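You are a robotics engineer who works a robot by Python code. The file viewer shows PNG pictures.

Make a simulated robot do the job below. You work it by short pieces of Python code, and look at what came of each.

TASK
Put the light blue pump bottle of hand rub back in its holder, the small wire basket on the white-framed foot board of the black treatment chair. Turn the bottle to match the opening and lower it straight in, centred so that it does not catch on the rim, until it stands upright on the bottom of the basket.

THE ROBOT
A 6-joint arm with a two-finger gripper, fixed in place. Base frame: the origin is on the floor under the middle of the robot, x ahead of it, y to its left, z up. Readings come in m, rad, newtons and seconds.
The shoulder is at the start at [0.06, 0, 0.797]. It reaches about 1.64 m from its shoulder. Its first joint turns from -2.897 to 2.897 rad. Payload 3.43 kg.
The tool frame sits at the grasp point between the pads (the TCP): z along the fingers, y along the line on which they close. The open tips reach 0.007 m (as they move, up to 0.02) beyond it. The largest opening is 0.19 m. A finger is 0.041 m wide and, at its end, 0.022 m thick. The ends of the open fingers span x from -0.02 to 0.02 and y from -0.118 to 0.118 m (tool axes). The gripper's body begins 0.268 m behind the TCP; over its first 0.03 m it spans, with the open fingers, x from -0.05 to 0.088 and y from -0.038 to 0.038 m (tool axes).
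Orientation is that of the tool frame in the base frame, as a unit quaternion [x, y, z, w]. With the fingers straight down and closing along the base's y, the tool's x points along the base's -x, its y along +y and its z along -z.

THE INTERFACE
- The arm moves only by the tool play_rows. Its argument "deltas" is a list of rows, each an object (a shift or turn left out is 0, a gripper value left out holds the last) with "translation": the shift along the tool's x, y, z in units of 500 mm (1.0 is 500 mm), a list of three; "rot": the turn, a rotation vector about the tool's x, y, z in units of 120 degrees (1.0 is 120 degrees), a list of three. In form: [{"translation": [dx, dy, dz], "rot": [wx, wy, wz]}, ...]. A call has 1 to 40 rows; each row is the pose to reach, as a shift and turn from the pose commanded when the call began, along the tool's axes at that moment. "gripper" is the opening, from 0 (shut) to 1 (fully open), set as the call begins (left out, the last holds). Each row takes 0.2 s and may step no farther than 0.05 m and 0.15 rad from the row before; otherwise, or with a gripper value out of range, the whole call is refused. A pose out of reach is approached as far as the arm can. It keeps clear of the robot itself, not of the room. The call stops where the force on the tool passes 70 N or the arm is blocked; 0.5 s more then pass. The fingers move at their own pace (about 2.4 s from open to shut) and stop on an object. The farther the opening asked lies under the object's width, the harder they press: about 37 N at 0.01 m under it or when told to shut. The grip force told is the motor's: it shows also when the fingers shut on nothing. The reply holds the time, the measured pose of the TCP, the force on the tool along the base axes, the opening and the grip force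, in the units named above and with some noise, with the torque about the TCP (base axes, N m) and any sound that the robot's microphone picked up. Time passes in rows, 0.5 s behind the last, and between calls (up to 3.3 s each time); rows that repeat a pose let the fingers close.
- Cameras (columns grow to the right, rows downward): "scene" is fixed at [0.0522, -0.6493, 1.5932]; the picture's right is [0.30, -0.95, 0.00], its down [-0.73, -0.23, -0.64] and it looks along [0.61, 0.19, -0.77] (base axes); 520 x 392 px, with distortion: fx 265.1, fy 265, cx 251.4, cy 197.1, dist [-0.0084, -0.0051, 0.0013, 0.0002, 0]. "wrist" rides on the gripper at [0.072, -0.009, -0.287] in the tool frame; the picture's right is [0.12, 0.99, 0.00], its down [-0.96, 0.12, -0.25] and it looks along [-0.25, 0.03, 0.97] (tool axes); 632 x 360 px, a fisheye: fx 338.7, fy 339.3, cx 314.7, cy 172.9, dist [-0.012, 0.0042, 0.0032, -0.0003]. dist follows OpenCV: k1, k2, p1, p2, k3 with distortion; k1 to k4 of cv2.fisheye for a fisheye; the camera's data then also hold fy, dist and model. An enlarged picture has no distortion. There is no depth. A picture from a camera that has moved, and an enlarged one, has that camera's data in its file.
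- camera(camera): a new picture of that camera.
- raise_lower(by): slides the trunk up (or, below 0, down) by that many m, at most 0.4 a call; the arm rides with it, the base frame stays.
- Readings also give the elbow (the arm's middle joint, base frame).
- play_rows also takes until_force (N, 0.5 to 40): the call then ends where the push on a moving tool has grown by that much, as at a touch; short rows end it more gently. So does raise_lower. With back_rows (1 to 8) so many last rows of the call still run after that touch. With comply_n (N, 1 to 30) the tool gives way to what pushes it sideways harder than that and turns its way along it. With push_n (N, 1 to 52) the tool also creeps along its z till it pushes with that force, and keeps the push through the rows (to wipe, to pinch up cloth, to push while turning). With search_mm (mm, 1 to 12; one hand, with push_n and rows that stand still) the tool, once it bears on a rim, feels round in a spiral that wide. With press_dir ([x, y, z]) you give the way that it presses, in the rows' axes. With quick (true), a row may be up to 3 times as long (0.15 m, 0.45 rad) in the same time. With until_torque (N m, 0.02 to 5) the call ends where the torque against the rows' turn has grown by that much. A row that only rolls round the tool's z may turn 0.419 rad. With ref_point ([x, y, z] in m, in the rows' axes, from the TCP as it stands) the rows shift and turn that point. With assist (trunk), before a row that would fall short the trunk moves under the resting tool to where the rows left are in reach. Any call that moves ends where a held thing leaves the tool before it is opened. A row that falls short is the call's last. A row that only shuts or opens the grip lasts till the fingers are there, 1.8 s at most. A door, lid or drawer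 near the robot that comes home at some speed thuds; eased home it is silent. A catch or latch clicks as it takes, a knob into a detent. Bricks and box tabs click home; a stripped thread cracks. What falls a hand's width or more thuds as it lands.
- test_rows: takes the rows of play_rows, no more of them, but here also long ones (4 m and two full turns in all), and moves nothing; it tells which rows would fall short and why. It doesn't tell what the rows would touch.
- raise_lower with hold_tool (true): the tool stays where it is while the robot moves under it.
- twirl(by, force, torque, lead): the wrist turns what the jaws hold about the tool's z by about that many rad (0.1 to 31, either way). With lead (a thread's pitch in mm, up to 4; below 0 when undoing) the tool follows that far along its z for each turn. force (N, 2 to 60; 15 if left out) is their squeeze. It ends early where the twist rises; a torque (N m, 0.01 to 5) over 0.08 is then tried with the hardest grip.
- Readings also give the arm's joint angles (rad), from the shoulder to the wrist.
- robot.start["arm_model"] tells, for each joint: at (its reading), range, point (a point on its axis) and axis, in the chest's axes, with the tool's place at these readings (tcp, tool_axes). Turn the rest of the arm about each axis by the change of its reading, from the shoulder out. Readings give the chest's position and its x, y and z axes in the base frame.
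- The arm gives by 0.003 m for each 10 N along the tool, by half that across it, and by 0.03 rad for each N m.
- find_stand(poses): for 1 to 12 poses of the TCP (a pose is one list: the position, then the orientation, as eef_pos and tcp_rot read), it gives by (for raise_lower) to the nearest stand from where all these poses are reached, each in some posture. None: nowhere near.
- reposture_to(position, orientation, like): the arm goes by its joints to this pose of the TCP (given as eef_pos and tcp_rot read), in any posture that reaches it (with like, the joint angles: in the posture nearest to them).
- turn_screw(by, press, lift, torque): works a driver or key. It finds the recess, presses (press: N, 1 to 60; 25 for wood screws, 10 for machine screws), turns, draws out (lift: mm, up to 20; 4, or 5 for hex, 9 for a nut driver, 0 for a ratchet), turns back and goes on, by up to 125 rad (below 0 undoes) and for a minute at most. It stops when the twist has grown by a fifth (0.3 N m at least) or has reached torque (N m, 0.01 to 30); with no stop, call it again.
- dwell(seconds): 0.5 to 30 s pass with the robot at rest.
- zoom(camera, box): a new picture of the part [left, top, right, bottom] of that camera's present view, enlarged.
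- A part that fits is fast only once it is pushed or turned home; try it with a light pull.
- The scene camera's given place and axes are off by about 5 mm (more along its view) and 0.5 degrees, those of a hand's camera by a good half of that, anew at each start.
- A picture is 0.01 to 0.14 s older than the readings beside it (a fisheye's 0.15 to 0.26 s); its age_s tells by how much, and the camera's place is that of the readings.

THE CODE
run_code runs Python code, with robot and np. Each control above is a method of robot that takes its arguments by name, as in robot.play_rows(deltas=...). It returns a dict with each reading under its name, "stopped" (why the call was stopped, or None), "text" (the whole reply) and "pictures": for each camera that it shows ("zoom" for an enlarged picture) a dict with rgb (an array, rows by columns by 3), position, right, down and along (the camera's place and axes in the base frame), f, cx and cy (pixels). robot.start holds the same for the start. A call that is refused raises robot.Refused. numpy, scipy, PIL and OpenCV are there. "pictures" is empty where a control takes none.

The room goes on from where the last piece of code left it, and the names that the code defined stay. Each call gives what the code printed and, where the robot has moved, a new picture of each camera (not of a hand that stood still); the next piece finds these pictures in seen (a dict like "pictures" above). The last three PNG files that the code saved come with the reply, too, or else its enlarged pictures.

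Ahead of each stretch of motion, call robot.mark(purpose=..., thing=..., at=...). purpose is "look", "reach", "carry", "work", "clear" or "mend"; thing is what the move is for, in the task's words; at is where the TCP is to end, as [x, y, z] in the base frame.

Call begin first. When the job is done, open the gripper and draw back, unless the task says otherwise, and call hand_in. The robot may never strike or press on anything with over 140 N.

Request:
begin()

```text
The code runs in /workdir/runs/start0.
t: 0.0
eef_pos: [0.5991, -0.5991, 1.1265]
tcp_rot: [0.0, 1.0, 0.001, 0.001]
force: [0.1, 1.1, 0.4]
wrist_torque: [0.01, -0.02, 0.0]
grip_width: 0.1899
finger_force: 0.0
joint angles: [0.838, 0.374, 0.0, 1.087, 0.0, 1.681, -0.838]
elbow: [0.2609, -0.2246, 1.436]
trunk travel left (down, up): [-0.172, 0.068]
chest position: [-0.0006, -0.0013, 0.7969]
chest axes: [[1.0, 0.0, -0.0001], [0.0, 1.0, 0.0002], [0.0001, -0.0002, 1.0]]
at 0 s; pictures: scene, wrist
```

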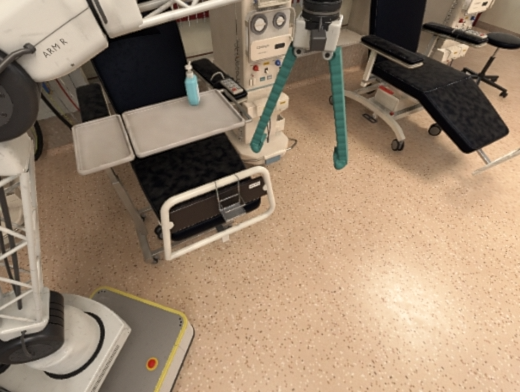

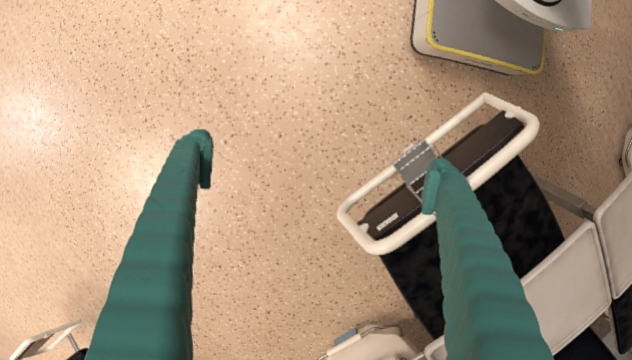

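```python
from PIL import Image
import cv2
print(robot.start.keys())
print(robot.start['arm_model'])
for k,v in robot.start['pictures'].items():
    print(k,{a:b for a,b in v.items() if a!='rgb'})
z1=robot.zoom(camera='scene',box=[160,50,225,115])
z2=robot.zoom(camera='scene',box=[195,160,265,230])
z3=robot.zoom(camera='wrist',box=[380,125,470,215])
for z in (z1,z2,z3):
    print({a:(b if a!='rgb' else b.shape) for a,b in z['pictures']['zoom'].items()})
```

```text
dict_keys(['stopped', 'text', 't', 'eef_pos', 'tcp_rot', 'force', 'wrist_torque', 'grip_width', 'finger_force', 'joint angles', 'elbow', 'trunk travel left (down, up)', 'chest position', 'chest axes', 'pictures', 'arm_model'])
{'at': [0.83776, 0.37333, 0.0, 1.08804, 0.0, 1.68023, -0.83776], 'range': [[-2.86234, 2.86234], [-1.46608, 2.05949], [0.0, 0.0], [0.03491, 2.56563], [-2.86234, 2.86234], [-2.00713, 2.00713], [-3.00197, 3.00197]], 'point': [[0.06, 0.0001, -0.2143], [0.06, 0.0001, 0.0001], [0.1117, -0.0574, 0.1978], [0.2623, -0.2244, 0.6417], [0.3678, -0.3417, 0.7069], [0.5996, -0.5991, 0.745], [0.5996, -0.5991, 0.675]], 'axis': [[0.0001, -0.0002, -1.0], [0.7431, 0.6691, -0.0001], [0.0, 0.0, 0.0], [0.7431, 0.6691, -0.0001], [0.6651, -0.7387, 0.1093], [0.7431, 0.6691, -0.0002], [-0.0001, -0.0002, -1.0]], 'slides': [False, False, False, False, False, False, False], 'tcp': [0.5996, -0.5992, 0.33], 'tool_axes': [[-1.0, 0.0, 0.0001], [0.0, 1.0, -0.0002], [-0.0001, -0.0002, -1.0]]}
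scene {'position': array([ 0.0522, -0.6493,  1.5932]), 'right': array([ 0.3039, -0.9527,  0.    ]), 'down': array([-0.7311, -0.2332, -0.6412]), 'along': array([ 0.6108,  0.1949, -0.7674]), 'f': 265.1, 'cx': 251.4, 'cy': 197.1, 'fy': 265.0, 'dist': array([-0.0084, -0.0051,  0.0013,  0.0002,  0.    ]), 'model': 'radial', 'age_s': 0.042}
wrist {'position': array([ 0.5274, -0.6073,  1.412 ]), 'right': array([-1.185e-01,  9.930e-01, -4.000e-04]), 'down': array([0.9619, 0.1148, 0.248 ]), 'along': array([ 0.2463,  0.029 , -0.9688]), 'f': 338.7, 'cx': 314.7, 'cy': 172.9, 'fy': 339.3, 'dist': array([-0.012 ,  0.0042,  0.0032, -0.0003]), 'model': 'fisheye', 'age_s': 0.177}
{'position': array([ 0.0522, -0.6493,  1.5932]), 'right': array([ 0.3039, -0.9527,  0.    ]), 'down': array([-0.7311, -0.2332, -0.6412]), 'along': array([ 0.6108,  0.1949, -0.7674]), 'f': 1574.6, 'cx': 611.5, 'cy': 880.4, 'age_s': 0.042, 'rgb': (392, 520, 3)}
{'position': array([ 0.0522, -0.6493,  1.5932]), 'right': array([ 0.3039, -0.9527,  0.    ]), 'down': array([-0.7311, -0.2332, -0.6412]), 'along': array([ 0.6108,  0.1949, -0.7674]), 'f': 1481.6, 'cx': 379.6, 'cy': 207.5, 'age_s': 0.042, 'rgb': (392, 520, 3)}
{'position': array([ 0.5274, -0.6073,  1.412 ]), 'right': array([-1.185e-01,  9.930e-01, -4.000e-04]), 'down': array([0.9619, 0.1148, 0.248 ]), 'along': array([ 0.2463,  0.029 , -0.9688]), 'f': 2083.4, 'cx': -406.9, 'cy': 335.4, 'age_s': 0.177, 'rgb': (632, 632, 3)}
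at 0 s; pictures: 002_zoom.png, 003_zoom.png, 004_zoom.png
```

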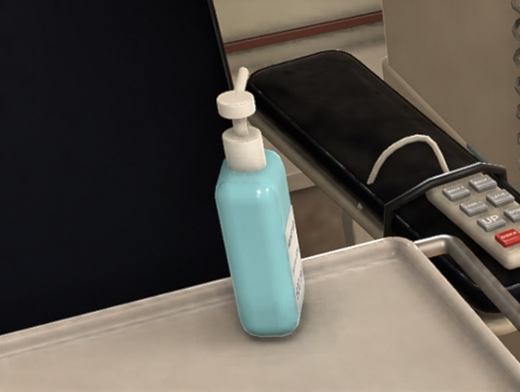

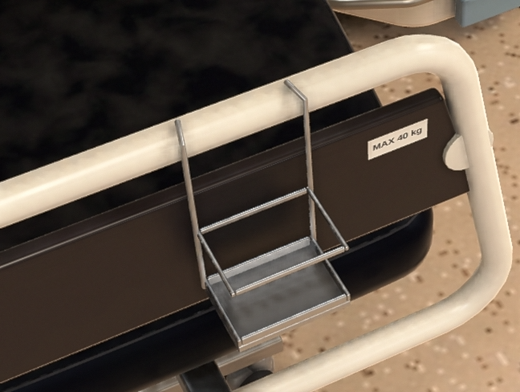

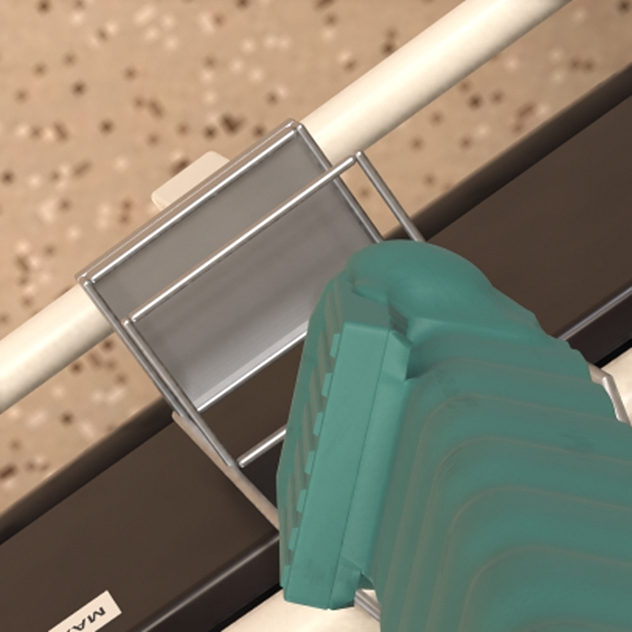

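```python
def ray(p,u,v):
    if 'model' in p and p.get('model')=='fisheye':
        K=np.array([[p['f'],0,p['cx']],[0,p['fy'],p['cy']],[0,0,1]])
        x,y=cv2.fisheye.undistortPoints(np.array([[[u,v]]],float),K,np.array(p['dist'])).ravel()
    elif 'dist' in p:
        K=np.array([[p['f'],0,p['cx']],[0,p['fy'],p['cy']],[0,0,1]])
        x,y=cv2.undistortPoints(np.array([[[u,v]]],float),K,np.array(p['dist'])).ravel()
    else:
        x=(u-p['cx'])/p['f'];y=(v-p['cy'])/p['f']
    d=x*np.array(p['right'])+y*np.array(p['down'])+np.array(p['along'])
    return np.array(p['position']),d/np.linalg.norm(d)
def tri(*rs):
    A=np.zeros((3,3));b=np.zeros(3)
    for o,d in rs:
        M=np.eye(3)-np.outer(d,d);A+=M;b+=M@o
    X=np.linalg.solve(A,b)
    return X,[round(float(np.linalg.norm(np.cross(X-o,d))),4) for o,d in rs]
def onz(r,z):
    o,d=r;return o+d*(z-o[2])/d[2]
def proj(p,X):
    q=np.array(X)-p['position'];x,y,z=q@p['right'],q@p['down'],q@p['along']
    if p.get('model')=='fisheye':
        K=np.array([[p['f'],0,p['cx']],[0,p['fy'],p['cy']],[0,0,1]])
        return cv2.fisheye.distortPoints(np.array([[[x/z,y/z]]]),K,np.array(p['dist'])).ravel()
    return np.array([p['cx']+p['f']*x/z,p['cy']+p['f']*y/z])
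np.set_printoptions(precision=4,suppress=True)
Z1,Z2,Z3=[z['pictures']['zoom'] for z in (z1,z2,z3)]
pairs={'topFL':((233,294),(359,154)),'topFR':((347,249),(128,321)),'topBR':((308,189),(240,466)),'botFL':((241,341),(297,124)),'botFR':((349,297),(85,281))}
P={}
for k,(a,b) in pairs.items():
    P[k],e=tri(ray(Z2,*a),ray(Z3,*b));print(k,P[k],e)
print(np.linalg.norm(P['topFL']-P['topFR']),np.linalg.norm(P['topBR']-P['topFR']))
z4=robot.zoom(camera='scene',box=[60,40,280,200])
z5=robot.zoom(camera='wrist',box=[430,160,632,360])
z6=robot.zoom(camera='scene',box=[170,58,214,110])
```

```text
topFL [ 0.604  -0.3629  0.7698] [0.0043, 0.0043]
topFR [ 0.6653 -0.4249  0.7698] [0.0048, 0.0048]
topBR [ 0.7074 -0.3812  0.7731] [0.0045, 0.0045]
botFL [ 0.6031 -0.3647  0.715 ] [0.0045, 0.0045]
botFR [ 0.6656 -0.4253  0.7123] [0.0047, 0.0047]
0.08719894800246678 0.06075700317786475
at 0 s; pictures: 005_zoom.png, 006_zoom.png, 007_zoom.png
```

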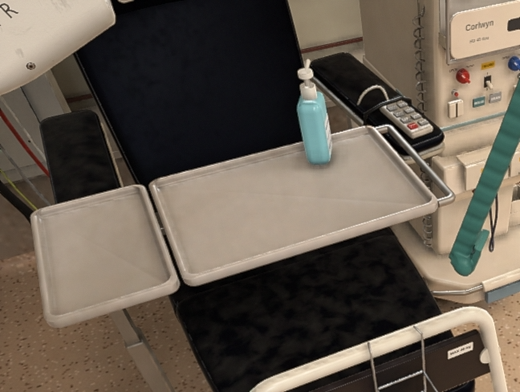

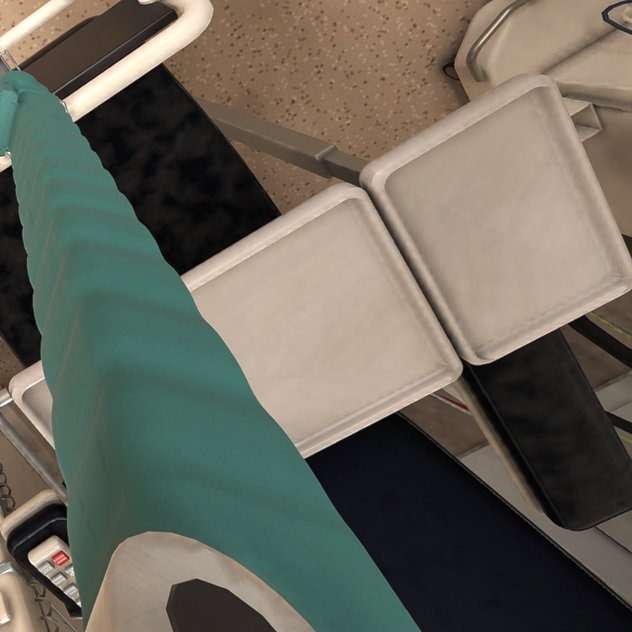

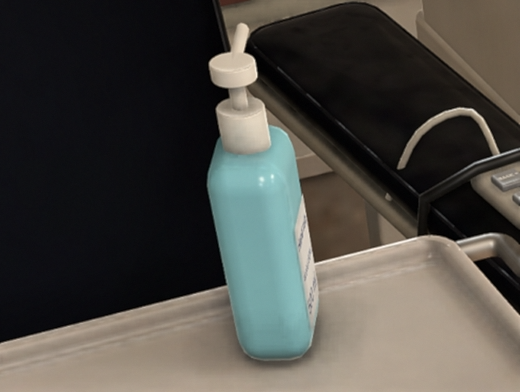

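```python
Z4,Z5,Z6=[z['pictures']['zoom'] for z in (z4,z5,z6)]
for k,(a,b) in {'sFL':((50,322),(547,80)),'sFR':((177,287),(365,174)),'sBR':((143,186),(472,361)),'bFL':((188,281),(355,188)),'bBL':((152,182),(460,370)),'bFR':((437,205),(12,385))}.items():
    print(k,*tri(ray(Z4,*a),ray(Z5,*b)))
for z in (0.76,0.78,0.8,0.82,0.84):
    print(z,[onz(ray(Z6,*uv),z) for uv in [(243,355),(305,357),(318,310)]])
```

```text
sFL [0.5508 0.2201 0.8649] [0.0067, 0.0067]
sFR [0.689  0.0656 0.8632] [0.0036, 0.0036]
sBR [0.9256 0.2986 0.8739] [0.003, 0.003]
bFL [0.706  0.0536 0.8675] [0.0048, 0.0048]
bBL [0.9395 0.2853 0.8767] [0.0025, 0.0025]
bFR [ 1.026  -0.3048  0.8866] [0.0018, 0.0018]
0.76 [array([1.2685, 0.1144, 0.76  ]), array([1.2805, 0.0673, 0.76  ]), array([1.3466, 0.0868, 0.76  ])]
0.78 [array([1.2393, 0.096 , 0.78  ]), array([1.251 , 0.0501, 0.78  ]), array([1.3155, 0.0691, 0.78  ])]
0.8 [array([1.2101, 0.0777, 0.8   ]), array([1.2215, 0.0329, 0.8   ]), array([1.2844, 0.0515, 0.8   ])]
0.82 [array([1.1809, 0.0594, 0.82  ]), array([1.1921, 0.0157, 0.82  ]), array([1.2533, 0.0338, 0.82  ])]
0.84 [array([1.1517, 0.041 , 0.84  ]), array([ 1.1626, -0.0015,  0.84  ]), array([1.2223, 0.0161, 0.84  ])]
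at 0 s; pictures: none, as the robot has not moved
```

```python
z7=robot.zoom(camera='scene',box=[230,20,370,180])
z8=robot.zoom(camera='wrist',box=[160,110,260,210])
z9=robot.zoom(camera='wrist',box=[330,80,545,270])
Z7,Z8,Z9=[z['pictures']['zoom'] for z in (z7,z8,z9)]
# hook heights
def on_vertical(r,xy):
    o,d=r; s=((np.array(xy)-o[:2])@d[:2])/(d[:2]@d[:2]); return o+s*d
BR=onz(ray(Z2,308,189),0.771);BL=onz(ray(Z2,200,233),0.771)
print(BR,BL,on_vertical(ray(Z2,306,100),BR[:2]),on_vertical(ray(Z2,185,143),BL[:2]))
for z in (0.85,0.86):
    c=(onz(ray(Z6,243,355),z)+onz(ray(Z6,318,310),z))/2
    print(c,[on_vertical(ray(Z6,*uv),c[:2]) for uv in [(233,64),(241,108),(246,140)]])
```

```text
[ 0.7075 -0.3853  0.771 ] [ 0.6451 -0.3257  0.771 ] [ 0.7083 -0.3872  0.8642] [ 0.6446 -0.3248  0.8663]
[1.1719 0.0196 0.85  ] [array([1.172 , 0.0195, 1.0344]), array([1.172 , 0.0195, 1.0068]), array([1.1718, 0.0199, 0.9861])]
[1.1569 0.0106 0.86  ] [array([1.1569, 0.0105, 1.0419]), array([1.1569, 0.0105, 1.0146]), array([1.1567, 0.0109, 0.9943])]
at 0 s; pictures: 008_zoom.png, 009_zoom.png, 010_zoom.png
```

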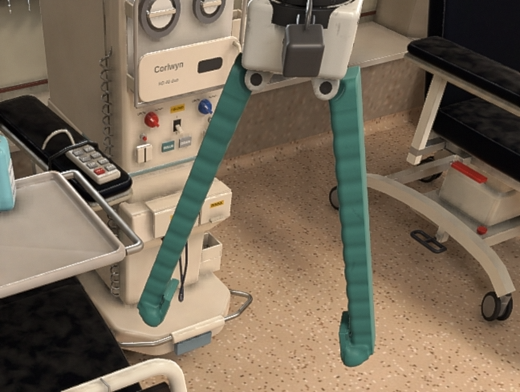

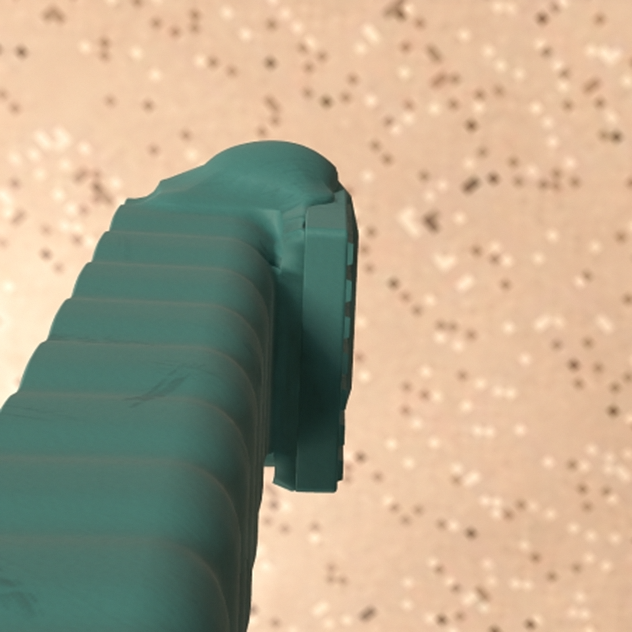

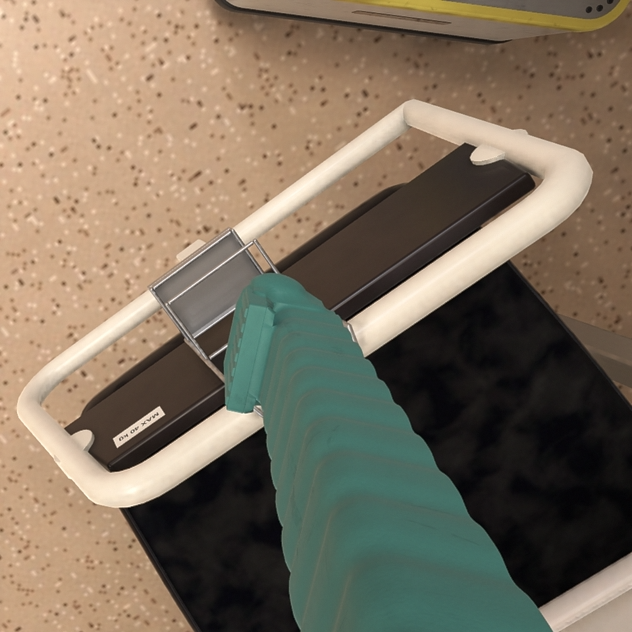

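```python
from scipy.spatial.transform import Rotation as R, Slerp
for a,b,z in [((296,220),(303,196),0.95),((310,333),(318,303),0.875),((236,55),(243,27),1.04),((250,358),(300,358),0.86)]:
    d=onz(ray(Z6,*b),z)-onz(ray(Z6,*a),z);print(np.degrees(np.arctan2(d[1],d[0])),np.linalg.norm(d))
def ori(yaw,tilt):
    # yaw: heading of tool y (deg); tilt: wrist leans toward tool +x
    return R.from_euler('z',yaw-90,degrees=True)*R.from_quat([0,1,0,0])*R.from_euler('y',-tilt,degrees=True)
print(ori(16,30).as_matrix())
for t in (0,15,20,25,30,35,40):
    ps=[[1.16,0.012,0.96]+list(ori(16,t).as_quat()),[1.16,0.012,1.0]+list(ori(16,t).as_quat()),[0.655,-0.372,0.81]+list(ori(135,t).as_quat())]
    print(t,robot.find_stand(poses=ps)['text'])
```

```text
16.931844926639016 0.0317903155021947
16.825958125628688 0.03860717582678495
20.011610537090505 0.04025171179597065
-72.3079339477237 0.034113105005762624
[[-0.2387  0.9613  0.1378]
 [ 0.8325  0.2756 -0.4806]
 [-0.5     0.     -0.866 ]]
0 by: None
15 by: None
20 by: None
25 by: None
30 by: None
35 by: None
40 by: None
at 0 s; pictures: scene, wrist
```

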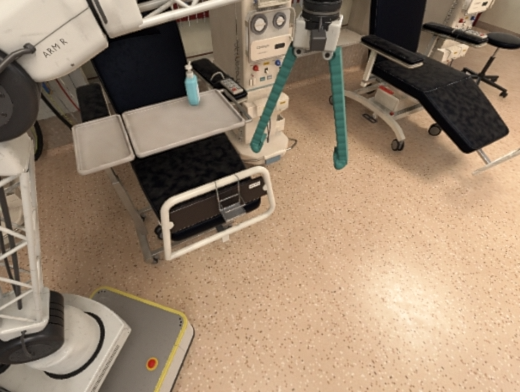

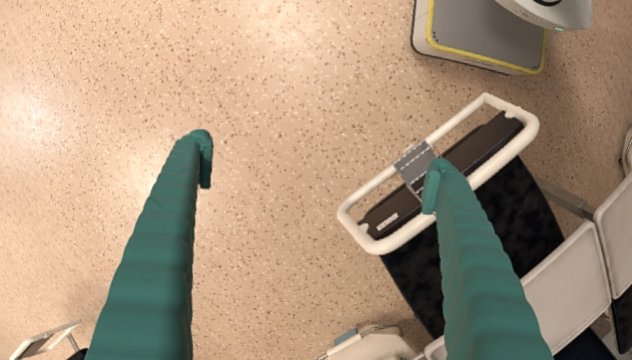

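```python
from scipy.optimize import least_squares
am=robot.start['arm_model']
Q0=np.array(am['at']);PT=np.array(am['point']);AX=np.array(am['axis']);RG=np.array(am['range'])
def fk(q,chest=(-0.0006,-0.0013,0.7969),pts=False):
    Rm=np.eye(3);t=np.zeros(3);out=[]
    for i in range(7):
        out.append(Rm@PT[i]+t+chest)
        Ri=R.from_rotvec(AX[i]*(q[i]-Q0[i])).as_matrix()
        t=t+Rm@(PT[i]-Ri@PT[i]);Rm=Rm@Ri
    p=Rm@np.array(am['tcp'])+t+chest
    rr=R.from_matrix(Rm@np.array(am['tool_axes']).T)
    return (p,rr,out) if pts else (p,rr)
idx=[0,1,3,4,5,6]
def ik(p,r,q0=Q0,chest=(-0.0006,-0.0013,0.7969)):
    def f(x):
        q=np.zeros(7);q[idx]=x;a,b=fk(q,chest)
        return np.r_[a-p,0.4*(b*r.inv()).as_rotvec()]
    s=least_squares(f,np.clip(np.array(q0)[idx],RG[idx,0]+1e-4,RG[idx,1]-1e-4),bounds=(RG[idx,0],RG[idx,1]))
    q=np.zeros(7);q[idx]=s.x
    return q,np.linalg.norm(s.fun)
for t in (0,20,30,40,50,60):
    for p,y in (([1.16,0.012,0.96],17),([1.16,0.012,1.0],17),([0.655,-0.372,0.81],135)):
        print(t,p,*ik(np.array(p),ori(y,t)),robot.find_stand(poses=[p+list(ori(y,t).as_quat())])['text'])
```

```text
0 [1.16, 0.012, 0.96] [-0.0119  1.0166  0.      0.1595  0.0004  1.9413  1.2861] 0.014236116082391365 by: None
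0 [1.16, 0.012, 1.0] [-0.0119  0.9847  0.      0.1595  0.0004  1.9492  1.2861] 0.028387467867712776 by: None
0 [0.655, -0.372, 0.81] [ 0.557   0.2859  0.      1.8574  0.0003  0.9984 -1.3425] 5.162791575118923e-09 by: 0.0
20 [1.16, 0.012, 0.96] [-0.1396  0.8734  0.      0.5246 -0.3464  1.6798  1.3645] 7.767707242275536e-11 by: None
20 [1.16, 0.012, 1.0] [-0.1396  0.9643  0.      0.2387 -0.3601  1.8629  1.2958] 2.1060157675024668e-11 by: None
20 [0.655, -0.372, 0.81] [ 0.7606  0.2808  0.      1.9209  0.4261  0.9751 -1.7937] 7.233188694879669e-11 by: 0.0
30 [1.16, 0.012, 0.96] [-0.2006  0.8262  0.      0.6854 -0.5206  1.5741  1.4581] 7.484497117559527e-13 by: None
30 [1.16, 0.012, 1.0] [-0.2006  0.8522  0.      0.551  -0.5233  1.668   1.404 ] 3.6297235318479294e-12 by: None
30 [0.655, -0.372, 0.81] [ 0.8564  0.3063  0.      1.9512  0.6245  1.0221 -2.0122] 5.28450549084302e-09 by: 0.0
40 [1.16, 0.012, 0.96] [-0.2565  0.8055  0.      0.8094 -0.6986  1.5111  1.5683] 4.258592694228628e-13 by: 0.0
40 [1.16, 0.012, 1.0] [-0.2565  0.8147  0.      0.7123 -0.6971  1.5785  1.5119] 1.3649106330912044e-11 by: None
40 [0.655, -0.372, 0.81] [ 0.9419  0.3496  0.      1.9793  0.7933  1.0997 -2.2059] 2.199922110717903e-13 by: 0.0
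50 [1.16, 0.012, 0.96] [-0.3049  0.8039  0.      0.912  -0.8768  1.4838  1.6875] 1.2058487045829114e-08 by: 0.0
50 [1.16, 0.012, 1.0] [-0.3049  0.8027  0.      0.8368 -0.8731  1.5328  1.6287] 2.283016394500188e-11 by: 0.0
50 [0.655, -0.372, 0.81] [ 1.014   0.409   0.      2.0042  0.9293  1.1982 -2.3715] 3.3287241013878804e-11 by: 0.0
60 [1.16, 0.012, 0.96] [-0.3441  0.8182  0.      0.9982 -1.0507  1.4888  1.8074] 2.249548505720517e-09 by: 0.0
60 [1.16, 0.012, 1.0] [-0.3441  0.8089  0.      0.9391 -1.0469  1.5229  1.748 ] 8.084535198666874e-12 by: 0.0
60 [0.655, -0.372, 0.81] [ 1.0707  0.4821  0.      2.0253  1.0358  1.3096 -2.5122] 9.356407862814988e-10 by: 0.0
at 0 s; pictures: scene, wrist
```

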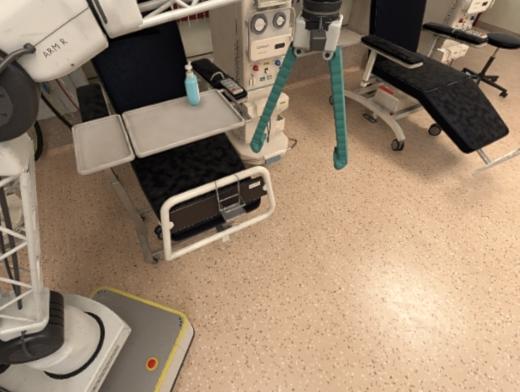

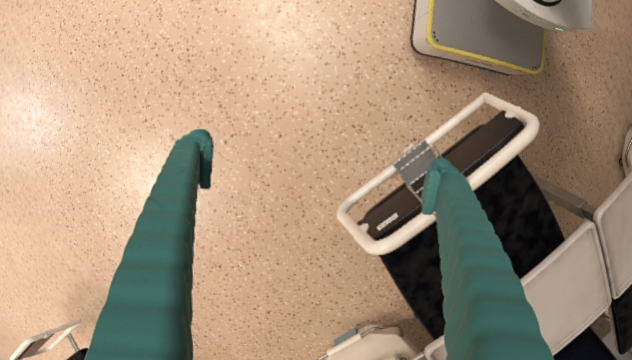

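```python
cmd_p=np.array([0.5996,-0.5992,1.1269]);cmd_r=R.from_quat([0,1,0,0])
def rows_for(poses,p0=None,r0=None):
    p0=cmd_p if p0 is None else p0;r0=cmd_r if r0 is None else r0
    return [{'translation':[float(x) for x in r0.inv().apply(np.array(p)-p0)/0.5],'rot':[float(x) for x in (r0.inv()*r).as_rotvec()/np.radians(120)]} for p,r in poses]
for t in (30,35,40,45,50):
    r=ori(17,t);g=np.array([1.16,0.012,0.96]);n=np.array([-np.sin(np.radians(17)),np.cos(np.radians(17)),0])
    poses=[(g-0.12*n+[0,0,0.05],r),(g-0.05*n+[0,0,0.02],r),(g,r),(g+[0,0,0.03],r),(g+[-0.03,-0.02,0.05],r)]
    print(t,robot.test_rows(deltas=rows_for(poses))['text'],[round(ik(*x)[0][3],2) for x in poses])
    zt=r.apply([0,0,1])
    poses=[(g-0.13*zt,r),(g-0.06*zt,r),(g,r)]
    print(t,'axis',robot.test_rows(deltas=rows_for(poses))['text'],[round(ik(*x)[0][3],2) for x in poses])
```

```text
30 every row is in reach [np.float64(0.28), np.float64(0.58), np.float64(0.69), np.float64(0.59), np.float64(0.72)]
30 axis would fall short: row 1 (row 1: the arm is stretched; short by 0.015 m and 0.017 rad; another posture of the arm reaches the last pose; with assist the robot looks for a place from which the rows are in reach) [np.float64(0.16), np.float64(0.52), np.float64(0.69)]
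35 every row is in reach [np.float64(0.49), np.float64(0.67), np.float64(0.75), np.float64(0.67), np.float64(0.79)]
35 axis every row is in reach [np.float64(0.33), np.float64(0.62), np.float64(0.75)]
40 every row is in reach [np.float64(0.61), np.float64(0.75), np.float64(0.81), np.float64(0.74), np.float64(0.85)]
40 axis every row is in reach [np.float64(0.51), np.float64(0.7), np.float64(0.81)]
45 every row is in reach [np.float64(0.71), np.float64(0.81), np.float64(0.86), np.float64(0.8), np.float64(0.91)]
45 axis every row is in reach [np.float64(0.62), np.float64(0.77), np.float64(0.86)]
50 every row is in reach [np.float64(0.79), np.float64(0.87), np.float64(0.91), np.float64(0.86), np.float64(0.96)]
50 axis every row is in reach [np.float64(0.71), np.float64(0.83), np.float64(0.91)]
at 0 s; pictures: scene, wrist
```

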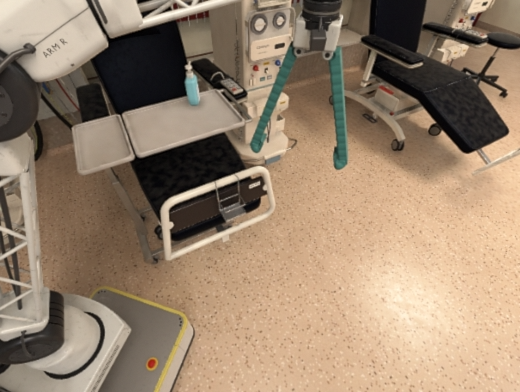

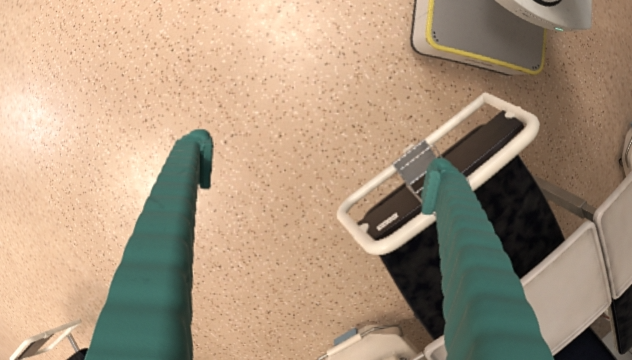

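```python
from math import comb
def bez(cps,s):
    n=len(cps)-1;return sum(comb(n,i)*s**i*(1-s)**(n-i)*np.array(c,float) for i,c in enumerate(cps))
def ease(N,ramp=0.25):
    t=(np.arange(N)+0.5)/N
    v=np.sin(np.pi/2*np.minimum(1,np.minimum(t,1-t)/ramp))
    return np.cumsum(v)/v.sum()
def path(cps,r1,N,r_from=0.0,r_to=1.0,r0=None):
    r0=cmd_r if r0 is None else r0
    ss=np.linspace(0,1,400);pp=np.array([bez(cps,s) for s in ss])
    L=np.r_[0,np.cumsum(np.linalg.norm(np.diff(pp,axis=0),axis=1))]
    sl=Slerp([0,1],R.concatenate([r0,r1]))
    return [(bez(cps,np.interp(e*L[-1],L,ss)),sl(float(np.clip((e-r_from)/(r_to-r_from),0,1)))) for e in ease(N)]
def steps(poses):
    ps=[(cmd_p,cmd_r)]+poses
    return max(np.linalg.norm(b[0]-a[0]) for a,b in zip(ps,ps[1:])),max((a[1].inv()*b[1]).magnitude() for a,b in zip(ps,ps[1:]))
def play(poses,grip=None,**kw):
    global cmd_p,cmd_r
    a=dict(deltas=rows_for(poses),**kw)
    if grip is not None:a['gripper']=grip
    res=robot.play_rows(**a)
    if res['stopped'] is None: cmd_p,cmd_r=np.array(poses[-1][0]),poses[-1][1]
    else: cmd_p,cmd_r=np.array(res['eef_pos']),R.from_quat(res['tcp_rot'])
    print(res['text']);print('cmd',cmd_p,cmd_r.as_quat())
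    return res
def e2(a):return np.array([np.cos(np.radians(a)),np.sin(np.radians(a)),0])
up=np.array([0,0,1.])
g=np.array([1.157,0.011,0.96]);n=e2(107);u=e2(17)
so=g-0.02*n+0.07*up
poses=path([cmd_p,so-0.2*n-0.03*u+0.06*up,so],ori(17,40),28,r_to=0.92)
print(steps(poses))
q=Q0;mind=9
for p,r in poses:
    q,e=ik(p,r,q)
    for sgn in (1,-1):
        for s in np.linspace(0,1,10):
            X=p+r.apply([0,sgn*(0.105-0.06*s),-0.27*s])
            d=X-np.array([g[0],g[1],0.95]);d=np.maximum(np.abs([d@u,d@n,d[2]])-[0.04,0.026,0.1],0)
            mind=min(mind,np.linalg.norm(d))
    print(p,q,round(e,4))
tr=robot.test_rows(deltas=rows_for(poses))['text'];print(mind,tr)
if 'every row' in tr and mind>0.04:
    robot.mark(purpose='reach',thing='light blue pump bottle of hand rub',at=[float(x) for x in g])
    r1=play(poses)
```

```text
(np.float64(0.03710889872469661), 0.06774125851040208)
[ 0.6031 -0.5969  1.1267] [ 0.8315  0.3707  0.      1.0927  0.001   1.6744 -0.825 ] 0.0
[ 0.6133 -0.5902  1.126 ] [ 0.8175  0.3656  0.      1.1022  0.0028  1.6585 -0.7917] 0.0
[ 0.6297 -0.5792  1.125 ] [ 0.7945  0.3579  0.      1.1168  0.0047  1.6328 -0.7378] 0.0
[ 0.6514 -0.5646  1.1236] [ 0.7631  0.3487  0.      1.1352  0.0048  1.5986 -0.6656] 0.0
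[ 0.6773 -0.5469  1.1218] [ 0.7242  0.3391  0.      1.1554  0.0015  1.5579 -0.5779] 0.0
[ 0.7061 -0.527   1.1197] [ 0.6793  0.3306  0.      1.1754 -0.0069  1.5133 -0.4784] 0.0
[ 0.7362 -0.5058  1.1175] [ 0.6304  0.3244  0.      1.1934 -0.0211  1.4679 -0.3712] 0.0
[ 0.7662 -0.4842  1.1151] [ 0.5797  0.3212  0.      1.2079 -0.0411  1.4246 -0.2607] 0.0
[ 0.7961 -0.4623  1.1126] [ 0.5279  0.3213  0.      1.2184 -0.0668  1.3846 -0.1474] 0.0
[ 0.8256 -0.44    1.11  ] [ 0.4752  0.3251  0.      1.2246 -0.098   1.3489 -0.0314] 0.0
[ 0.8549 -0.4174  1.1072] [ 0.422   0.3326  0.      1.2262 -0.1344  1.3182  0.0871] 0.0
[ 0.8839 -0.3944  1.1043] [ 0.3687  0.3441  0.      1.2226 -0.1753  1.2936  0.2076] 0.0
[ 0.9125 -0.3709  1.1012] [ 0.3156  0.3596  0.      1.2137 -0.2201  1.2757  0.3292] 0.0
[ 0.9406 -0.347   1.098 ] [ 0.2631  0.3793  0.      1.1989 -0.2676  1.2653  0.4509] 0.0
[ 0.9683 -0.3225  1.0945] [ 0.2116  0.4032  0.      1.178  -0.3169  1.2628  0.5715] 0.0
[ 0.9954 -0.2974  1.0908] [ 0.1612  0.4314  0.      1.1504 -0.3667  1.2686  0.6899] 0.0
[ 1.0217 -0.2716  1.0868] [ 0.1123  0.4639  0.      1.1157 -0.4161  1.2827  0.8047] 0.0
[ 1.0472 -0.245   1.0824] [ 0.0649  0.5006  0.      1.0736 -0.464   1.3052  0.9147] 0.0
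[ 1.0716 -0.2174  1.0777] [ 0.019   0.5416  0.      1.0236 -0.5098  1.3358  1.019 ] 0.0
[ 1.0947 -0.1888  1.0725] [-0.0253  0.5868  0.      0.9652 -0.5531  1.3744  1.1168] 0.0
[ 1.116  -0.159   1.0667] [-0.0684  0.6361  0.      0.8983 -0.5939  1.4205  1.2076] 0.0
[ 1.1347 -0.1279  1.0603] [-0.1101  0.6888  0.      0.8237 -0.6322  1.4733  1.2908] 0.0
[ 1.1494 -0.0969  1.0533] [-0.149   0.7413  0.      0.7471 -0.667   1.5289  1.3639] 0.0
[ 1.159  -0.0678  1.0463] [-0.1823  0.7859  0.      0.6804 -0.6923  1.5777  1.4162] 0.0
[ 1.1635 -0.0428  1.0398] [-0.205   0.8085  0.      0.6466 -0.6946  1.6008  1.4264] 0.0
[ 1.1642 -0.0238  1.0346] [-0.2225  0.8193  0.      0.6344 -0.6962  1.6129  1.4389] 0.0
[ 1.1634 -0.0121  1.0312] [-0.2336  0.8227  0.      0.6341 -0.697   1.6176  1.4493] 0.0
[ 1.1628 -0.0081  1.03  ] [-0.2373  0.8231  0.      0.6354 -0.6973  1.6186  1.4533] 0.0
0.05109987663071521 every row is in reach
t: 5.8
eef_pos: [1.1632, -0.0464, 1.0388]
tcp_rot: [0.558, 0.755, -0.205, 0.275]
force: [0.1, 0.7, 0.1]
wrist_torque: [0.01, 0.03, 0.0]
grip_width: 0.1899
finger_force: 0.2
joint angles: [-0.201, 0.803, 0.0, 0.658, -0.696, 1.593, 1.424]
elbow: [0.5895, 0.1098, 1.2572]
joints allow a turn about the tool's z of: [1.571, -4.363]
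the forearm leant on something, up to 18 N
trunk travel left (down, up): [-0.172, 0.068]
chest position: [-0.0005, -0.001, 0.7969]
chest axes: [[1.0, 0.0002, -0.0001], [-0.0002, 1.0, -0.0001], [0.0001, 0.0001, 1.0]]
stops so far: 1
stopped in row 27: the arm was blocked; the commanded pose is now the measured one
cmd [ 1.1632 -0.0464  1.0388] [ 0.5583  0.7554 -0.2051  0.2751]
at 6 s; pictures: scene, wrist
```

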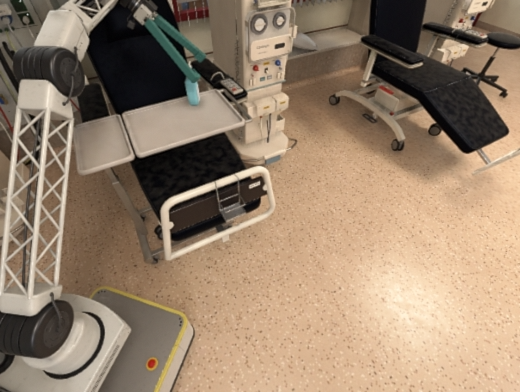

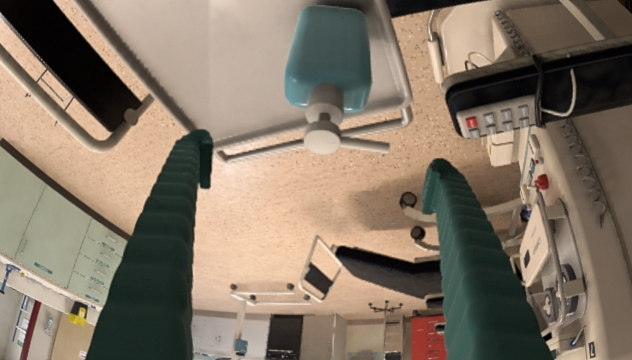

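```python
za=robot.zoom(camera='scene',box=[0,0,200,130])
zb=robot.zoom(camera='scene',box=[60,0,170,70])
Image.fromarray(robot.start['pictures']['scene']['rgb'][:140,:300]).resize((1200,560),Image.LANCZOS).save('a.png')
Image.fromarray(za['pictures']['zoom']['rgb']).resize((1040,784),Image.LANCZOS).save('b.png')
Image.fromarray(zb['pictures']['zoom']['rgb']).resize((1040,784),Image.LANCZOS).save('c.png')
print(fk(r1['joint angles'],pts=True)[2])
```

```text
[array([ 0.0594, -0.0012,  0.5826]), array([ 0.0594, -0.0012,  0.797 ]), array([0.209 , 0.0293, 0.9445]), array([0.5905, 0.1072, 1.2543]), array([0.7451, 0.1387, 1.3196]), array([1.0845, 0.2078, 1.3577]), array([1.0977, 0.1647, 1.3042])]
at 6 s; pictures: a.png, b.png, c.png
```

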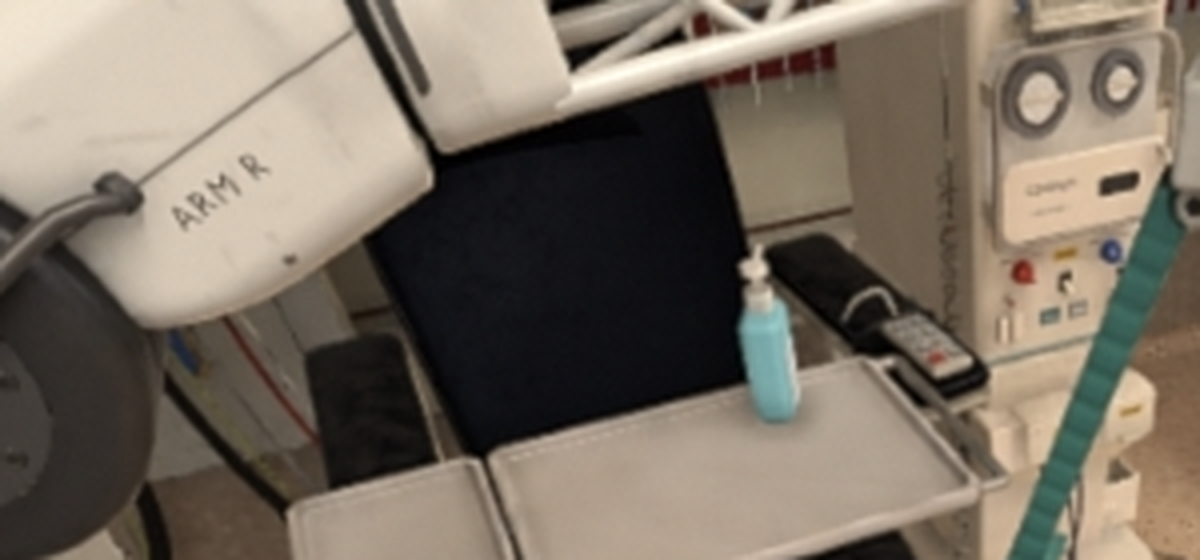

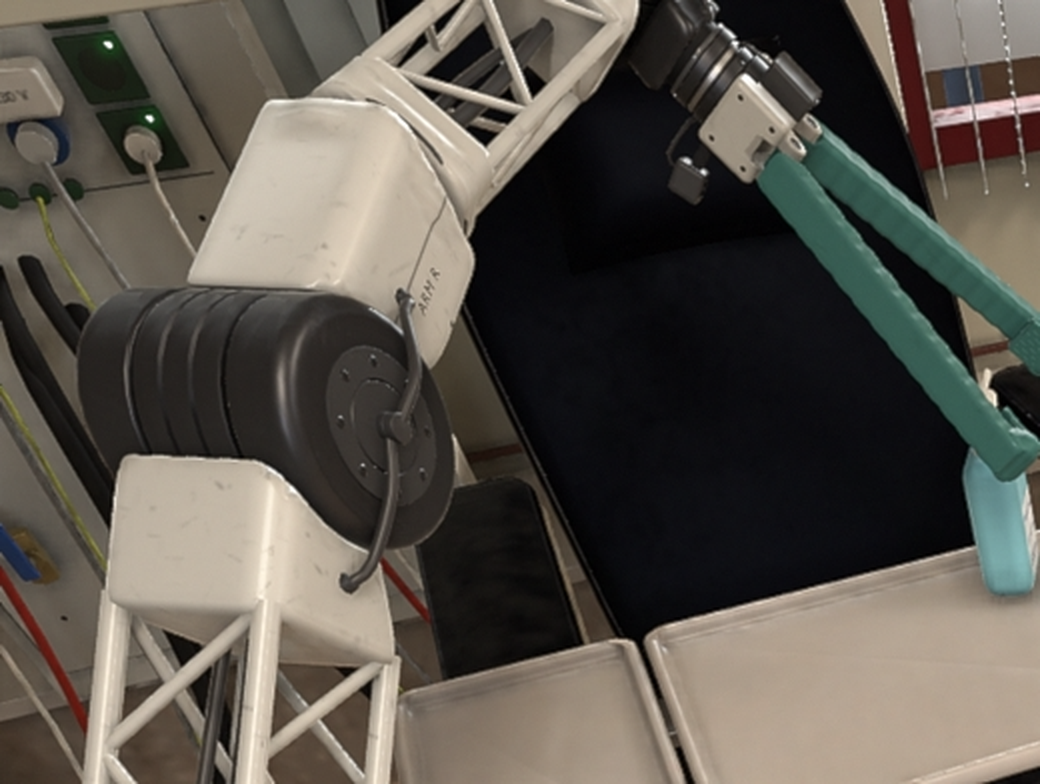

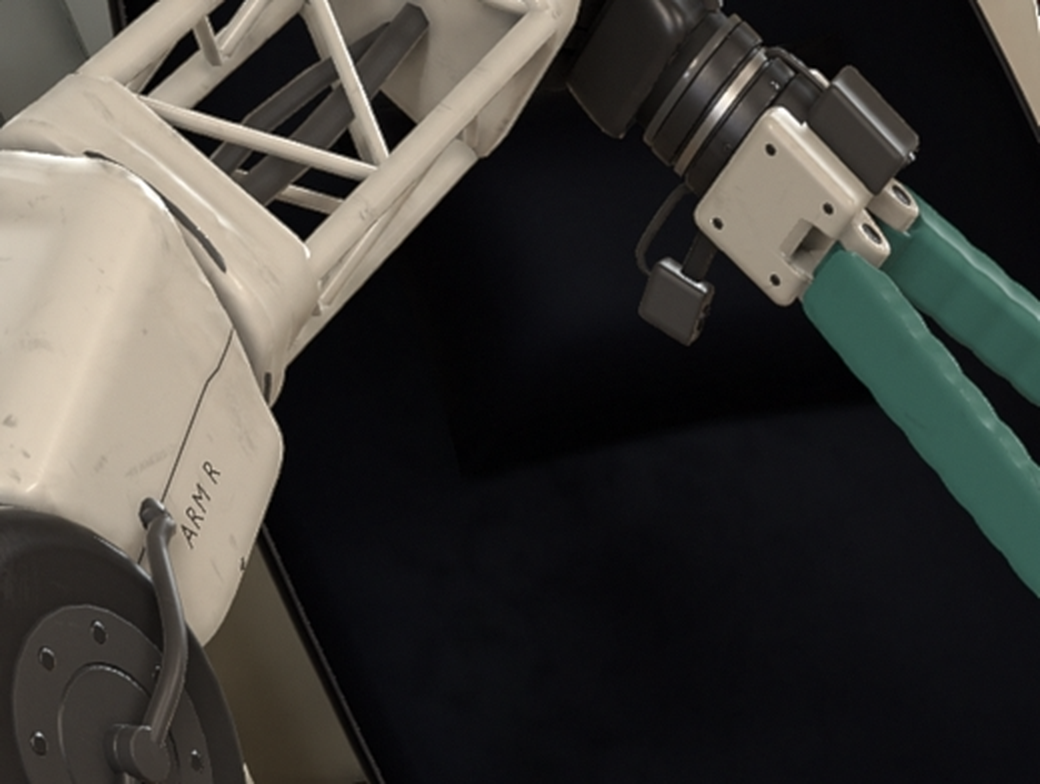

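```python
zc=robot.zoom(camera='wrist',box=[250,0,410,160])
ZC=zc['pictures']['zoom'];print({a:b for a,b in ZC.items() if a!='rgb'})
zd=robot.zoom(camera='wrist',box=[220,220,460,360])
Image.fromarray(ZC['rgb']).resize((1264,1264),Image.LANCZOS).save('a.png')
Image.fromarray(Z6['rgb'][:,130:390]).resize((780,1176),Image.LANCZOS).save('b.png')
Image.fromarray(zd['pictures']['zoom']['rgb'][::-1,::-1]).save('c.png')
```

```text
{'position': array([1.084 , 0.1798, 1.212 ]), 'right': array([ 0.9215,  0.3803, -0.0786]), 'down': array([ 0.2821, -0.5161,  0.8088]), 'along': array([ 0.267 , -0.7675, -0.5828]), 'f': 1169.1, 'cx': 253.7, 'cy': 676.2, 'age_s': 0.165}
at 6 s; pictures: a.png, b.png, c.png
```

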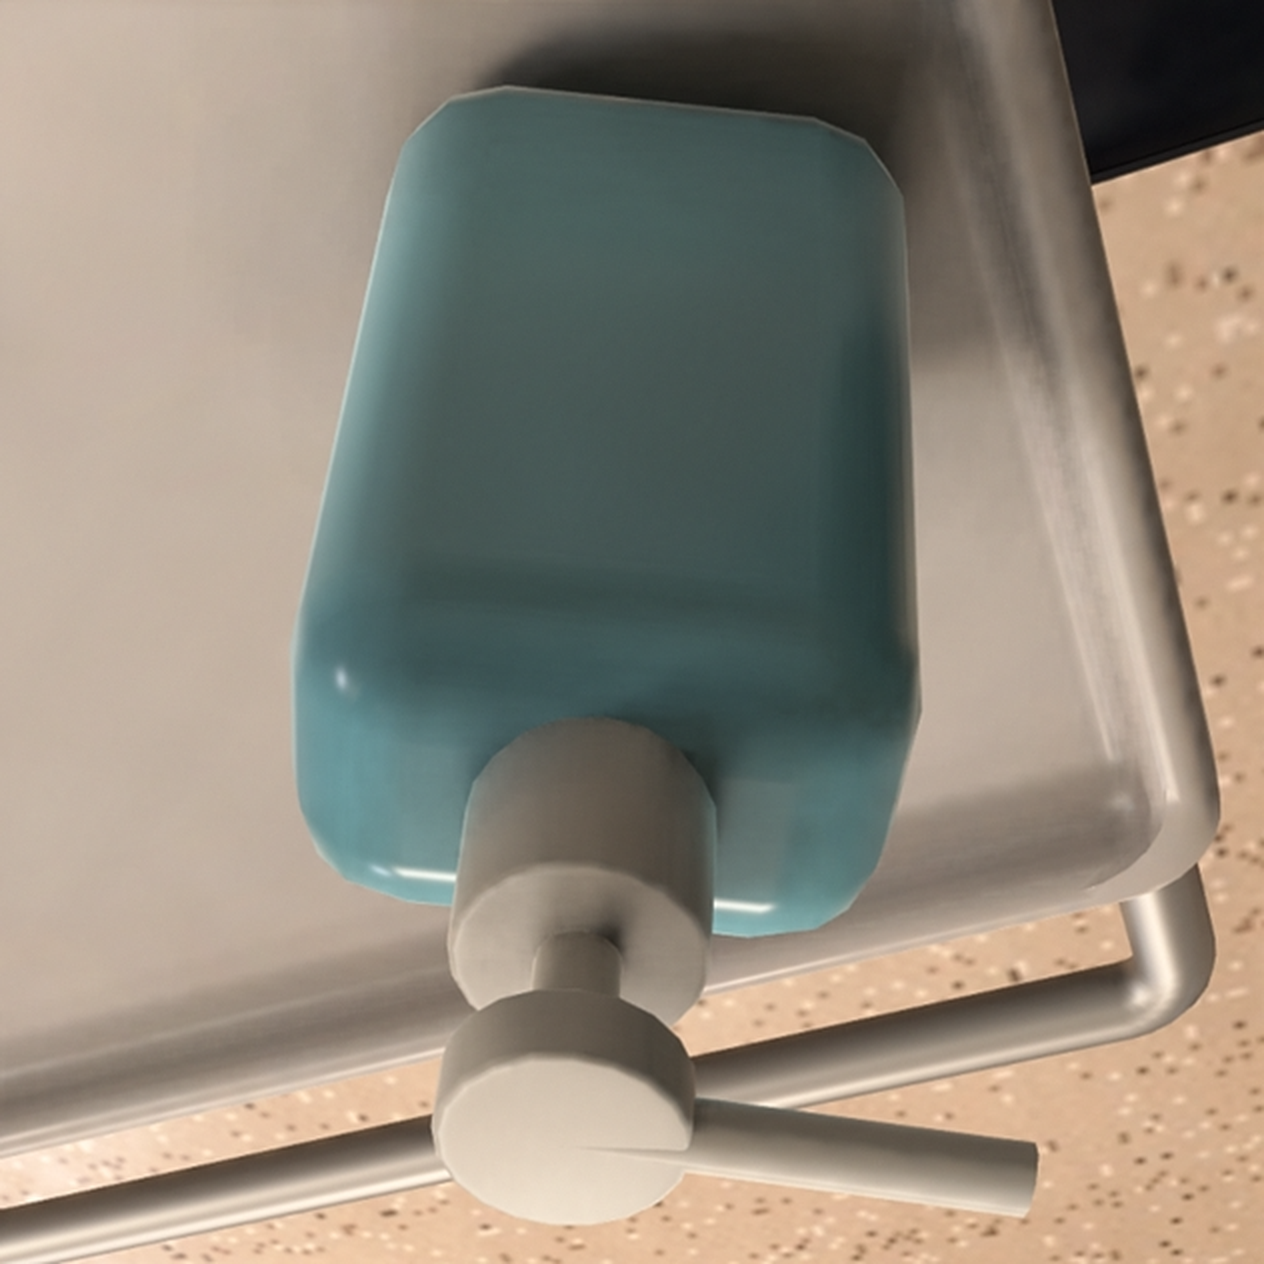

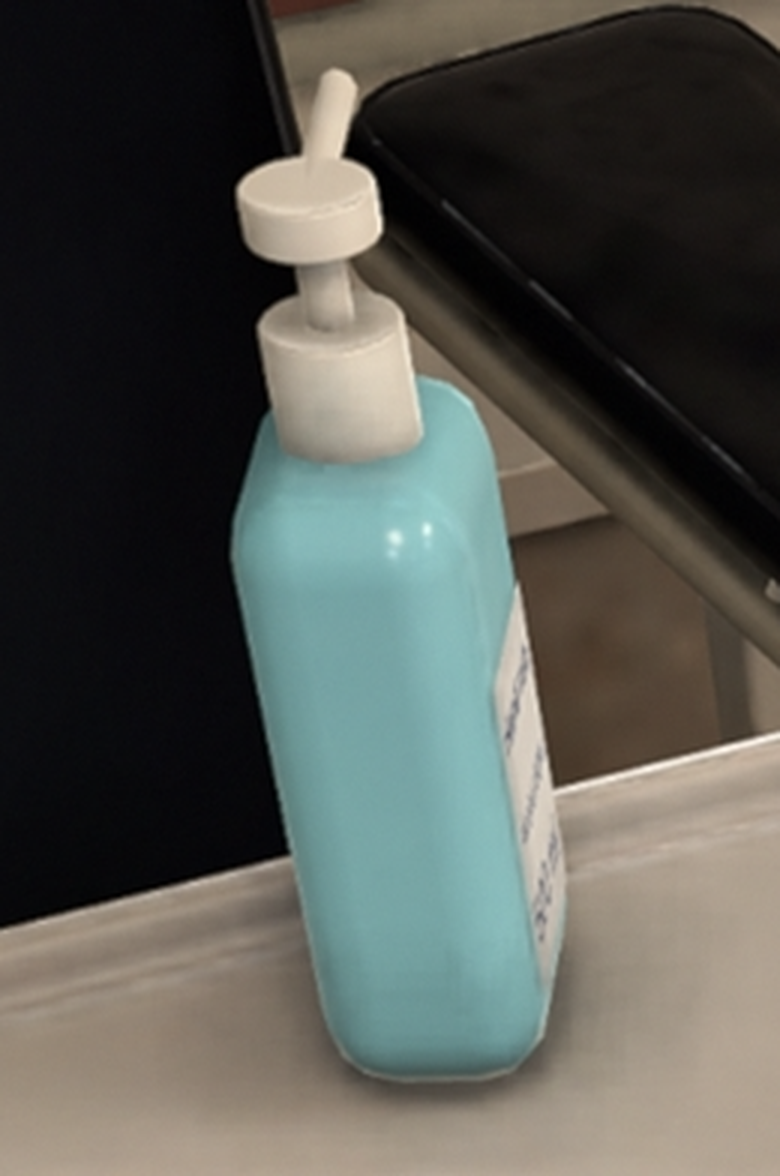

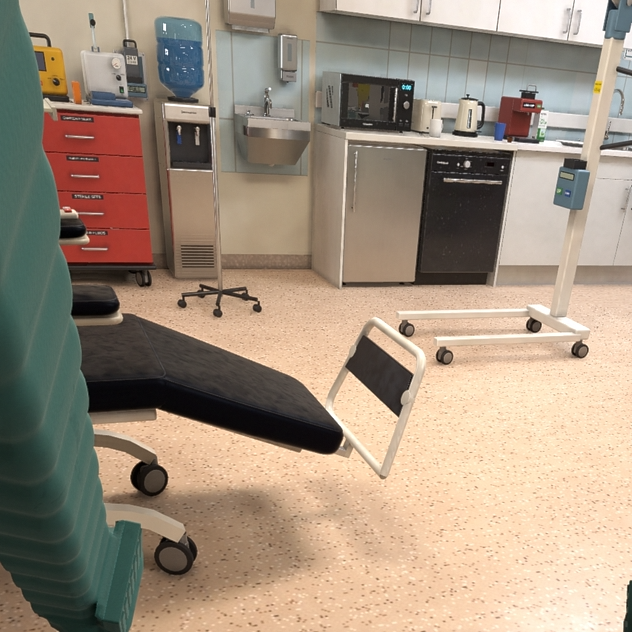

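```python
W=lambda x,y:ray(ZC,(x+.5)/2-.5,(y+.5)/2-.5)
S=lambda x,y:ray(Z6,130+(x+.5)/3-.5,(y+.5)/3-.5)
top,e=tri(W(563,1137),S(307,185));print(top,e)
tip,e=tri(W(1033,1180),S(339,85));print(tip,e,np.degrees(np.arctan2(*(tip-top)[[1,0]])),np.linalg.norm(tip-top))
print(tri(W(580,950),S(332,320)))
d=onz(W(815,118),0.865)-onz(W(507,85),0.865);print(np.degrees(np.arctan2(d[1],d[0])),np.linalg.norm(d))
d=onz(W(770,908),0.99)-onz(W(395,873),0.99);print(np.degrees(np.arctan2(d[1],d[0])),np.linalg.norm(d))
wp=[(507,85),(660,101),(815,118),(866,141),(903,196),(909,380),(914,550),(920,700),(897,810),(876,870),(848,908),(805,930),(745,937),(440,904),(400,897),(343,877),(316,850),(298,795),(292,660),(322,520),(360,335),(397,162),(408,138),(447,101)]
sp=[(232,545),(260,705),(290,865),(325,1025),(345,1060),(385,1079),(440,1081),(500,1077),(542,1040),(565,940),(540,750),(510,560),(490,430),(470,395),(430,377),(265,420),(240,490)]
def sdf(X,x):
    cx,cy,z0,yaw,a,b,h,rr=x[:8]
    d=X-np.array([cx,cy,z0+h/2]);q=np.abs(np.stack([d@e2(yaw),d@e2(yaw+90),d[:,2]],1))-(np.array([a,b,h/2])-rr)
    return np.linalg.norm(np.maximum(q,0),axis=1)+np.minimum(q.max(1),0)-rr
def raymin(r,x,off=np.zeros(3)):
    o,d=r;o=o+off;s0=(np.array([x[0],x[1],x[2]+x[6]/2])-o)@d
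    return sdf(o+np.outer(s0+np.linspace(-.1,.1,801),d),x).min()
def res(x):
    off=x[8:11];T=np.array([x[0],x[1],x[11]])
    out=[raymin(W(*p),x)/0.0003 for p in wp]+[raymin(S(*p),x,off)/0.0006 for p in sp]+list(off/0.01)
    o,d=W(563,1137);out+=list(np.cross(T-o,d)/0.0003)
    o,d=S(307,185);out+=list(np.cross(T-o-off,d)/0.0006)
    return np.array(out)
s=least_squares(res,[1.15,0.01,0.865,19,0.037,0.024,0.135,0.012,0,0,0,1.04],x_scale=[.01,.01,.01,5]+[.01]*8)
print(s.x,np.sqrt(np.mean(s.fun**2)));print(np.sqrt(np.diag(np.linalg.inv(s.jac.T@s.jac))))
BT=s.x.copy()
# finger pads as seen by the wrist camera, in tool axes
w=seen['wrist'];rt=R.from_quat(r1['tcp_rot'])
print({k:rt.inv().apply(w[k]) for k in ('right','down','along')},rt.inv().apply(w['position']-r1['eef_pos']))
```

```text
[1.1482 0.0049 1.0488] [0.001, 0.001]
[1.1953 0.021  1.0478] [0.0012, 0.0012] 18.861414154353913 0.04982099308519259
(array([1.1484, 0.0049, 1.021 ]), [0.0009, 0.0009])
18.63040527084533 0.045037402826486155
19.47690344774733 0.047979825112884414
[ 1.1507  0.0003  0.8591 18.7519  0.0379  0.0248  0.136   0.0153  0.0045
 -0.0042 -0.003   1.0455] 0.6853706559989363
[0.0005 0.0014 0.0028 0.3291 0.0003 0.0003 0.0013 0.0005 0.0075 0.0061
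 0.0029 0.0014]
{'right': array([ 0.1209,  0.9926, -0.0026]), 'down': array([-0.962 ,  0.1166, -0.2472]), 'along': array([-0.2451,  0.0323,  0.969 ])} [ 0.0714 -0.01   -0.2868]
at 6 s; pictures: none, as the robot has not moved
```

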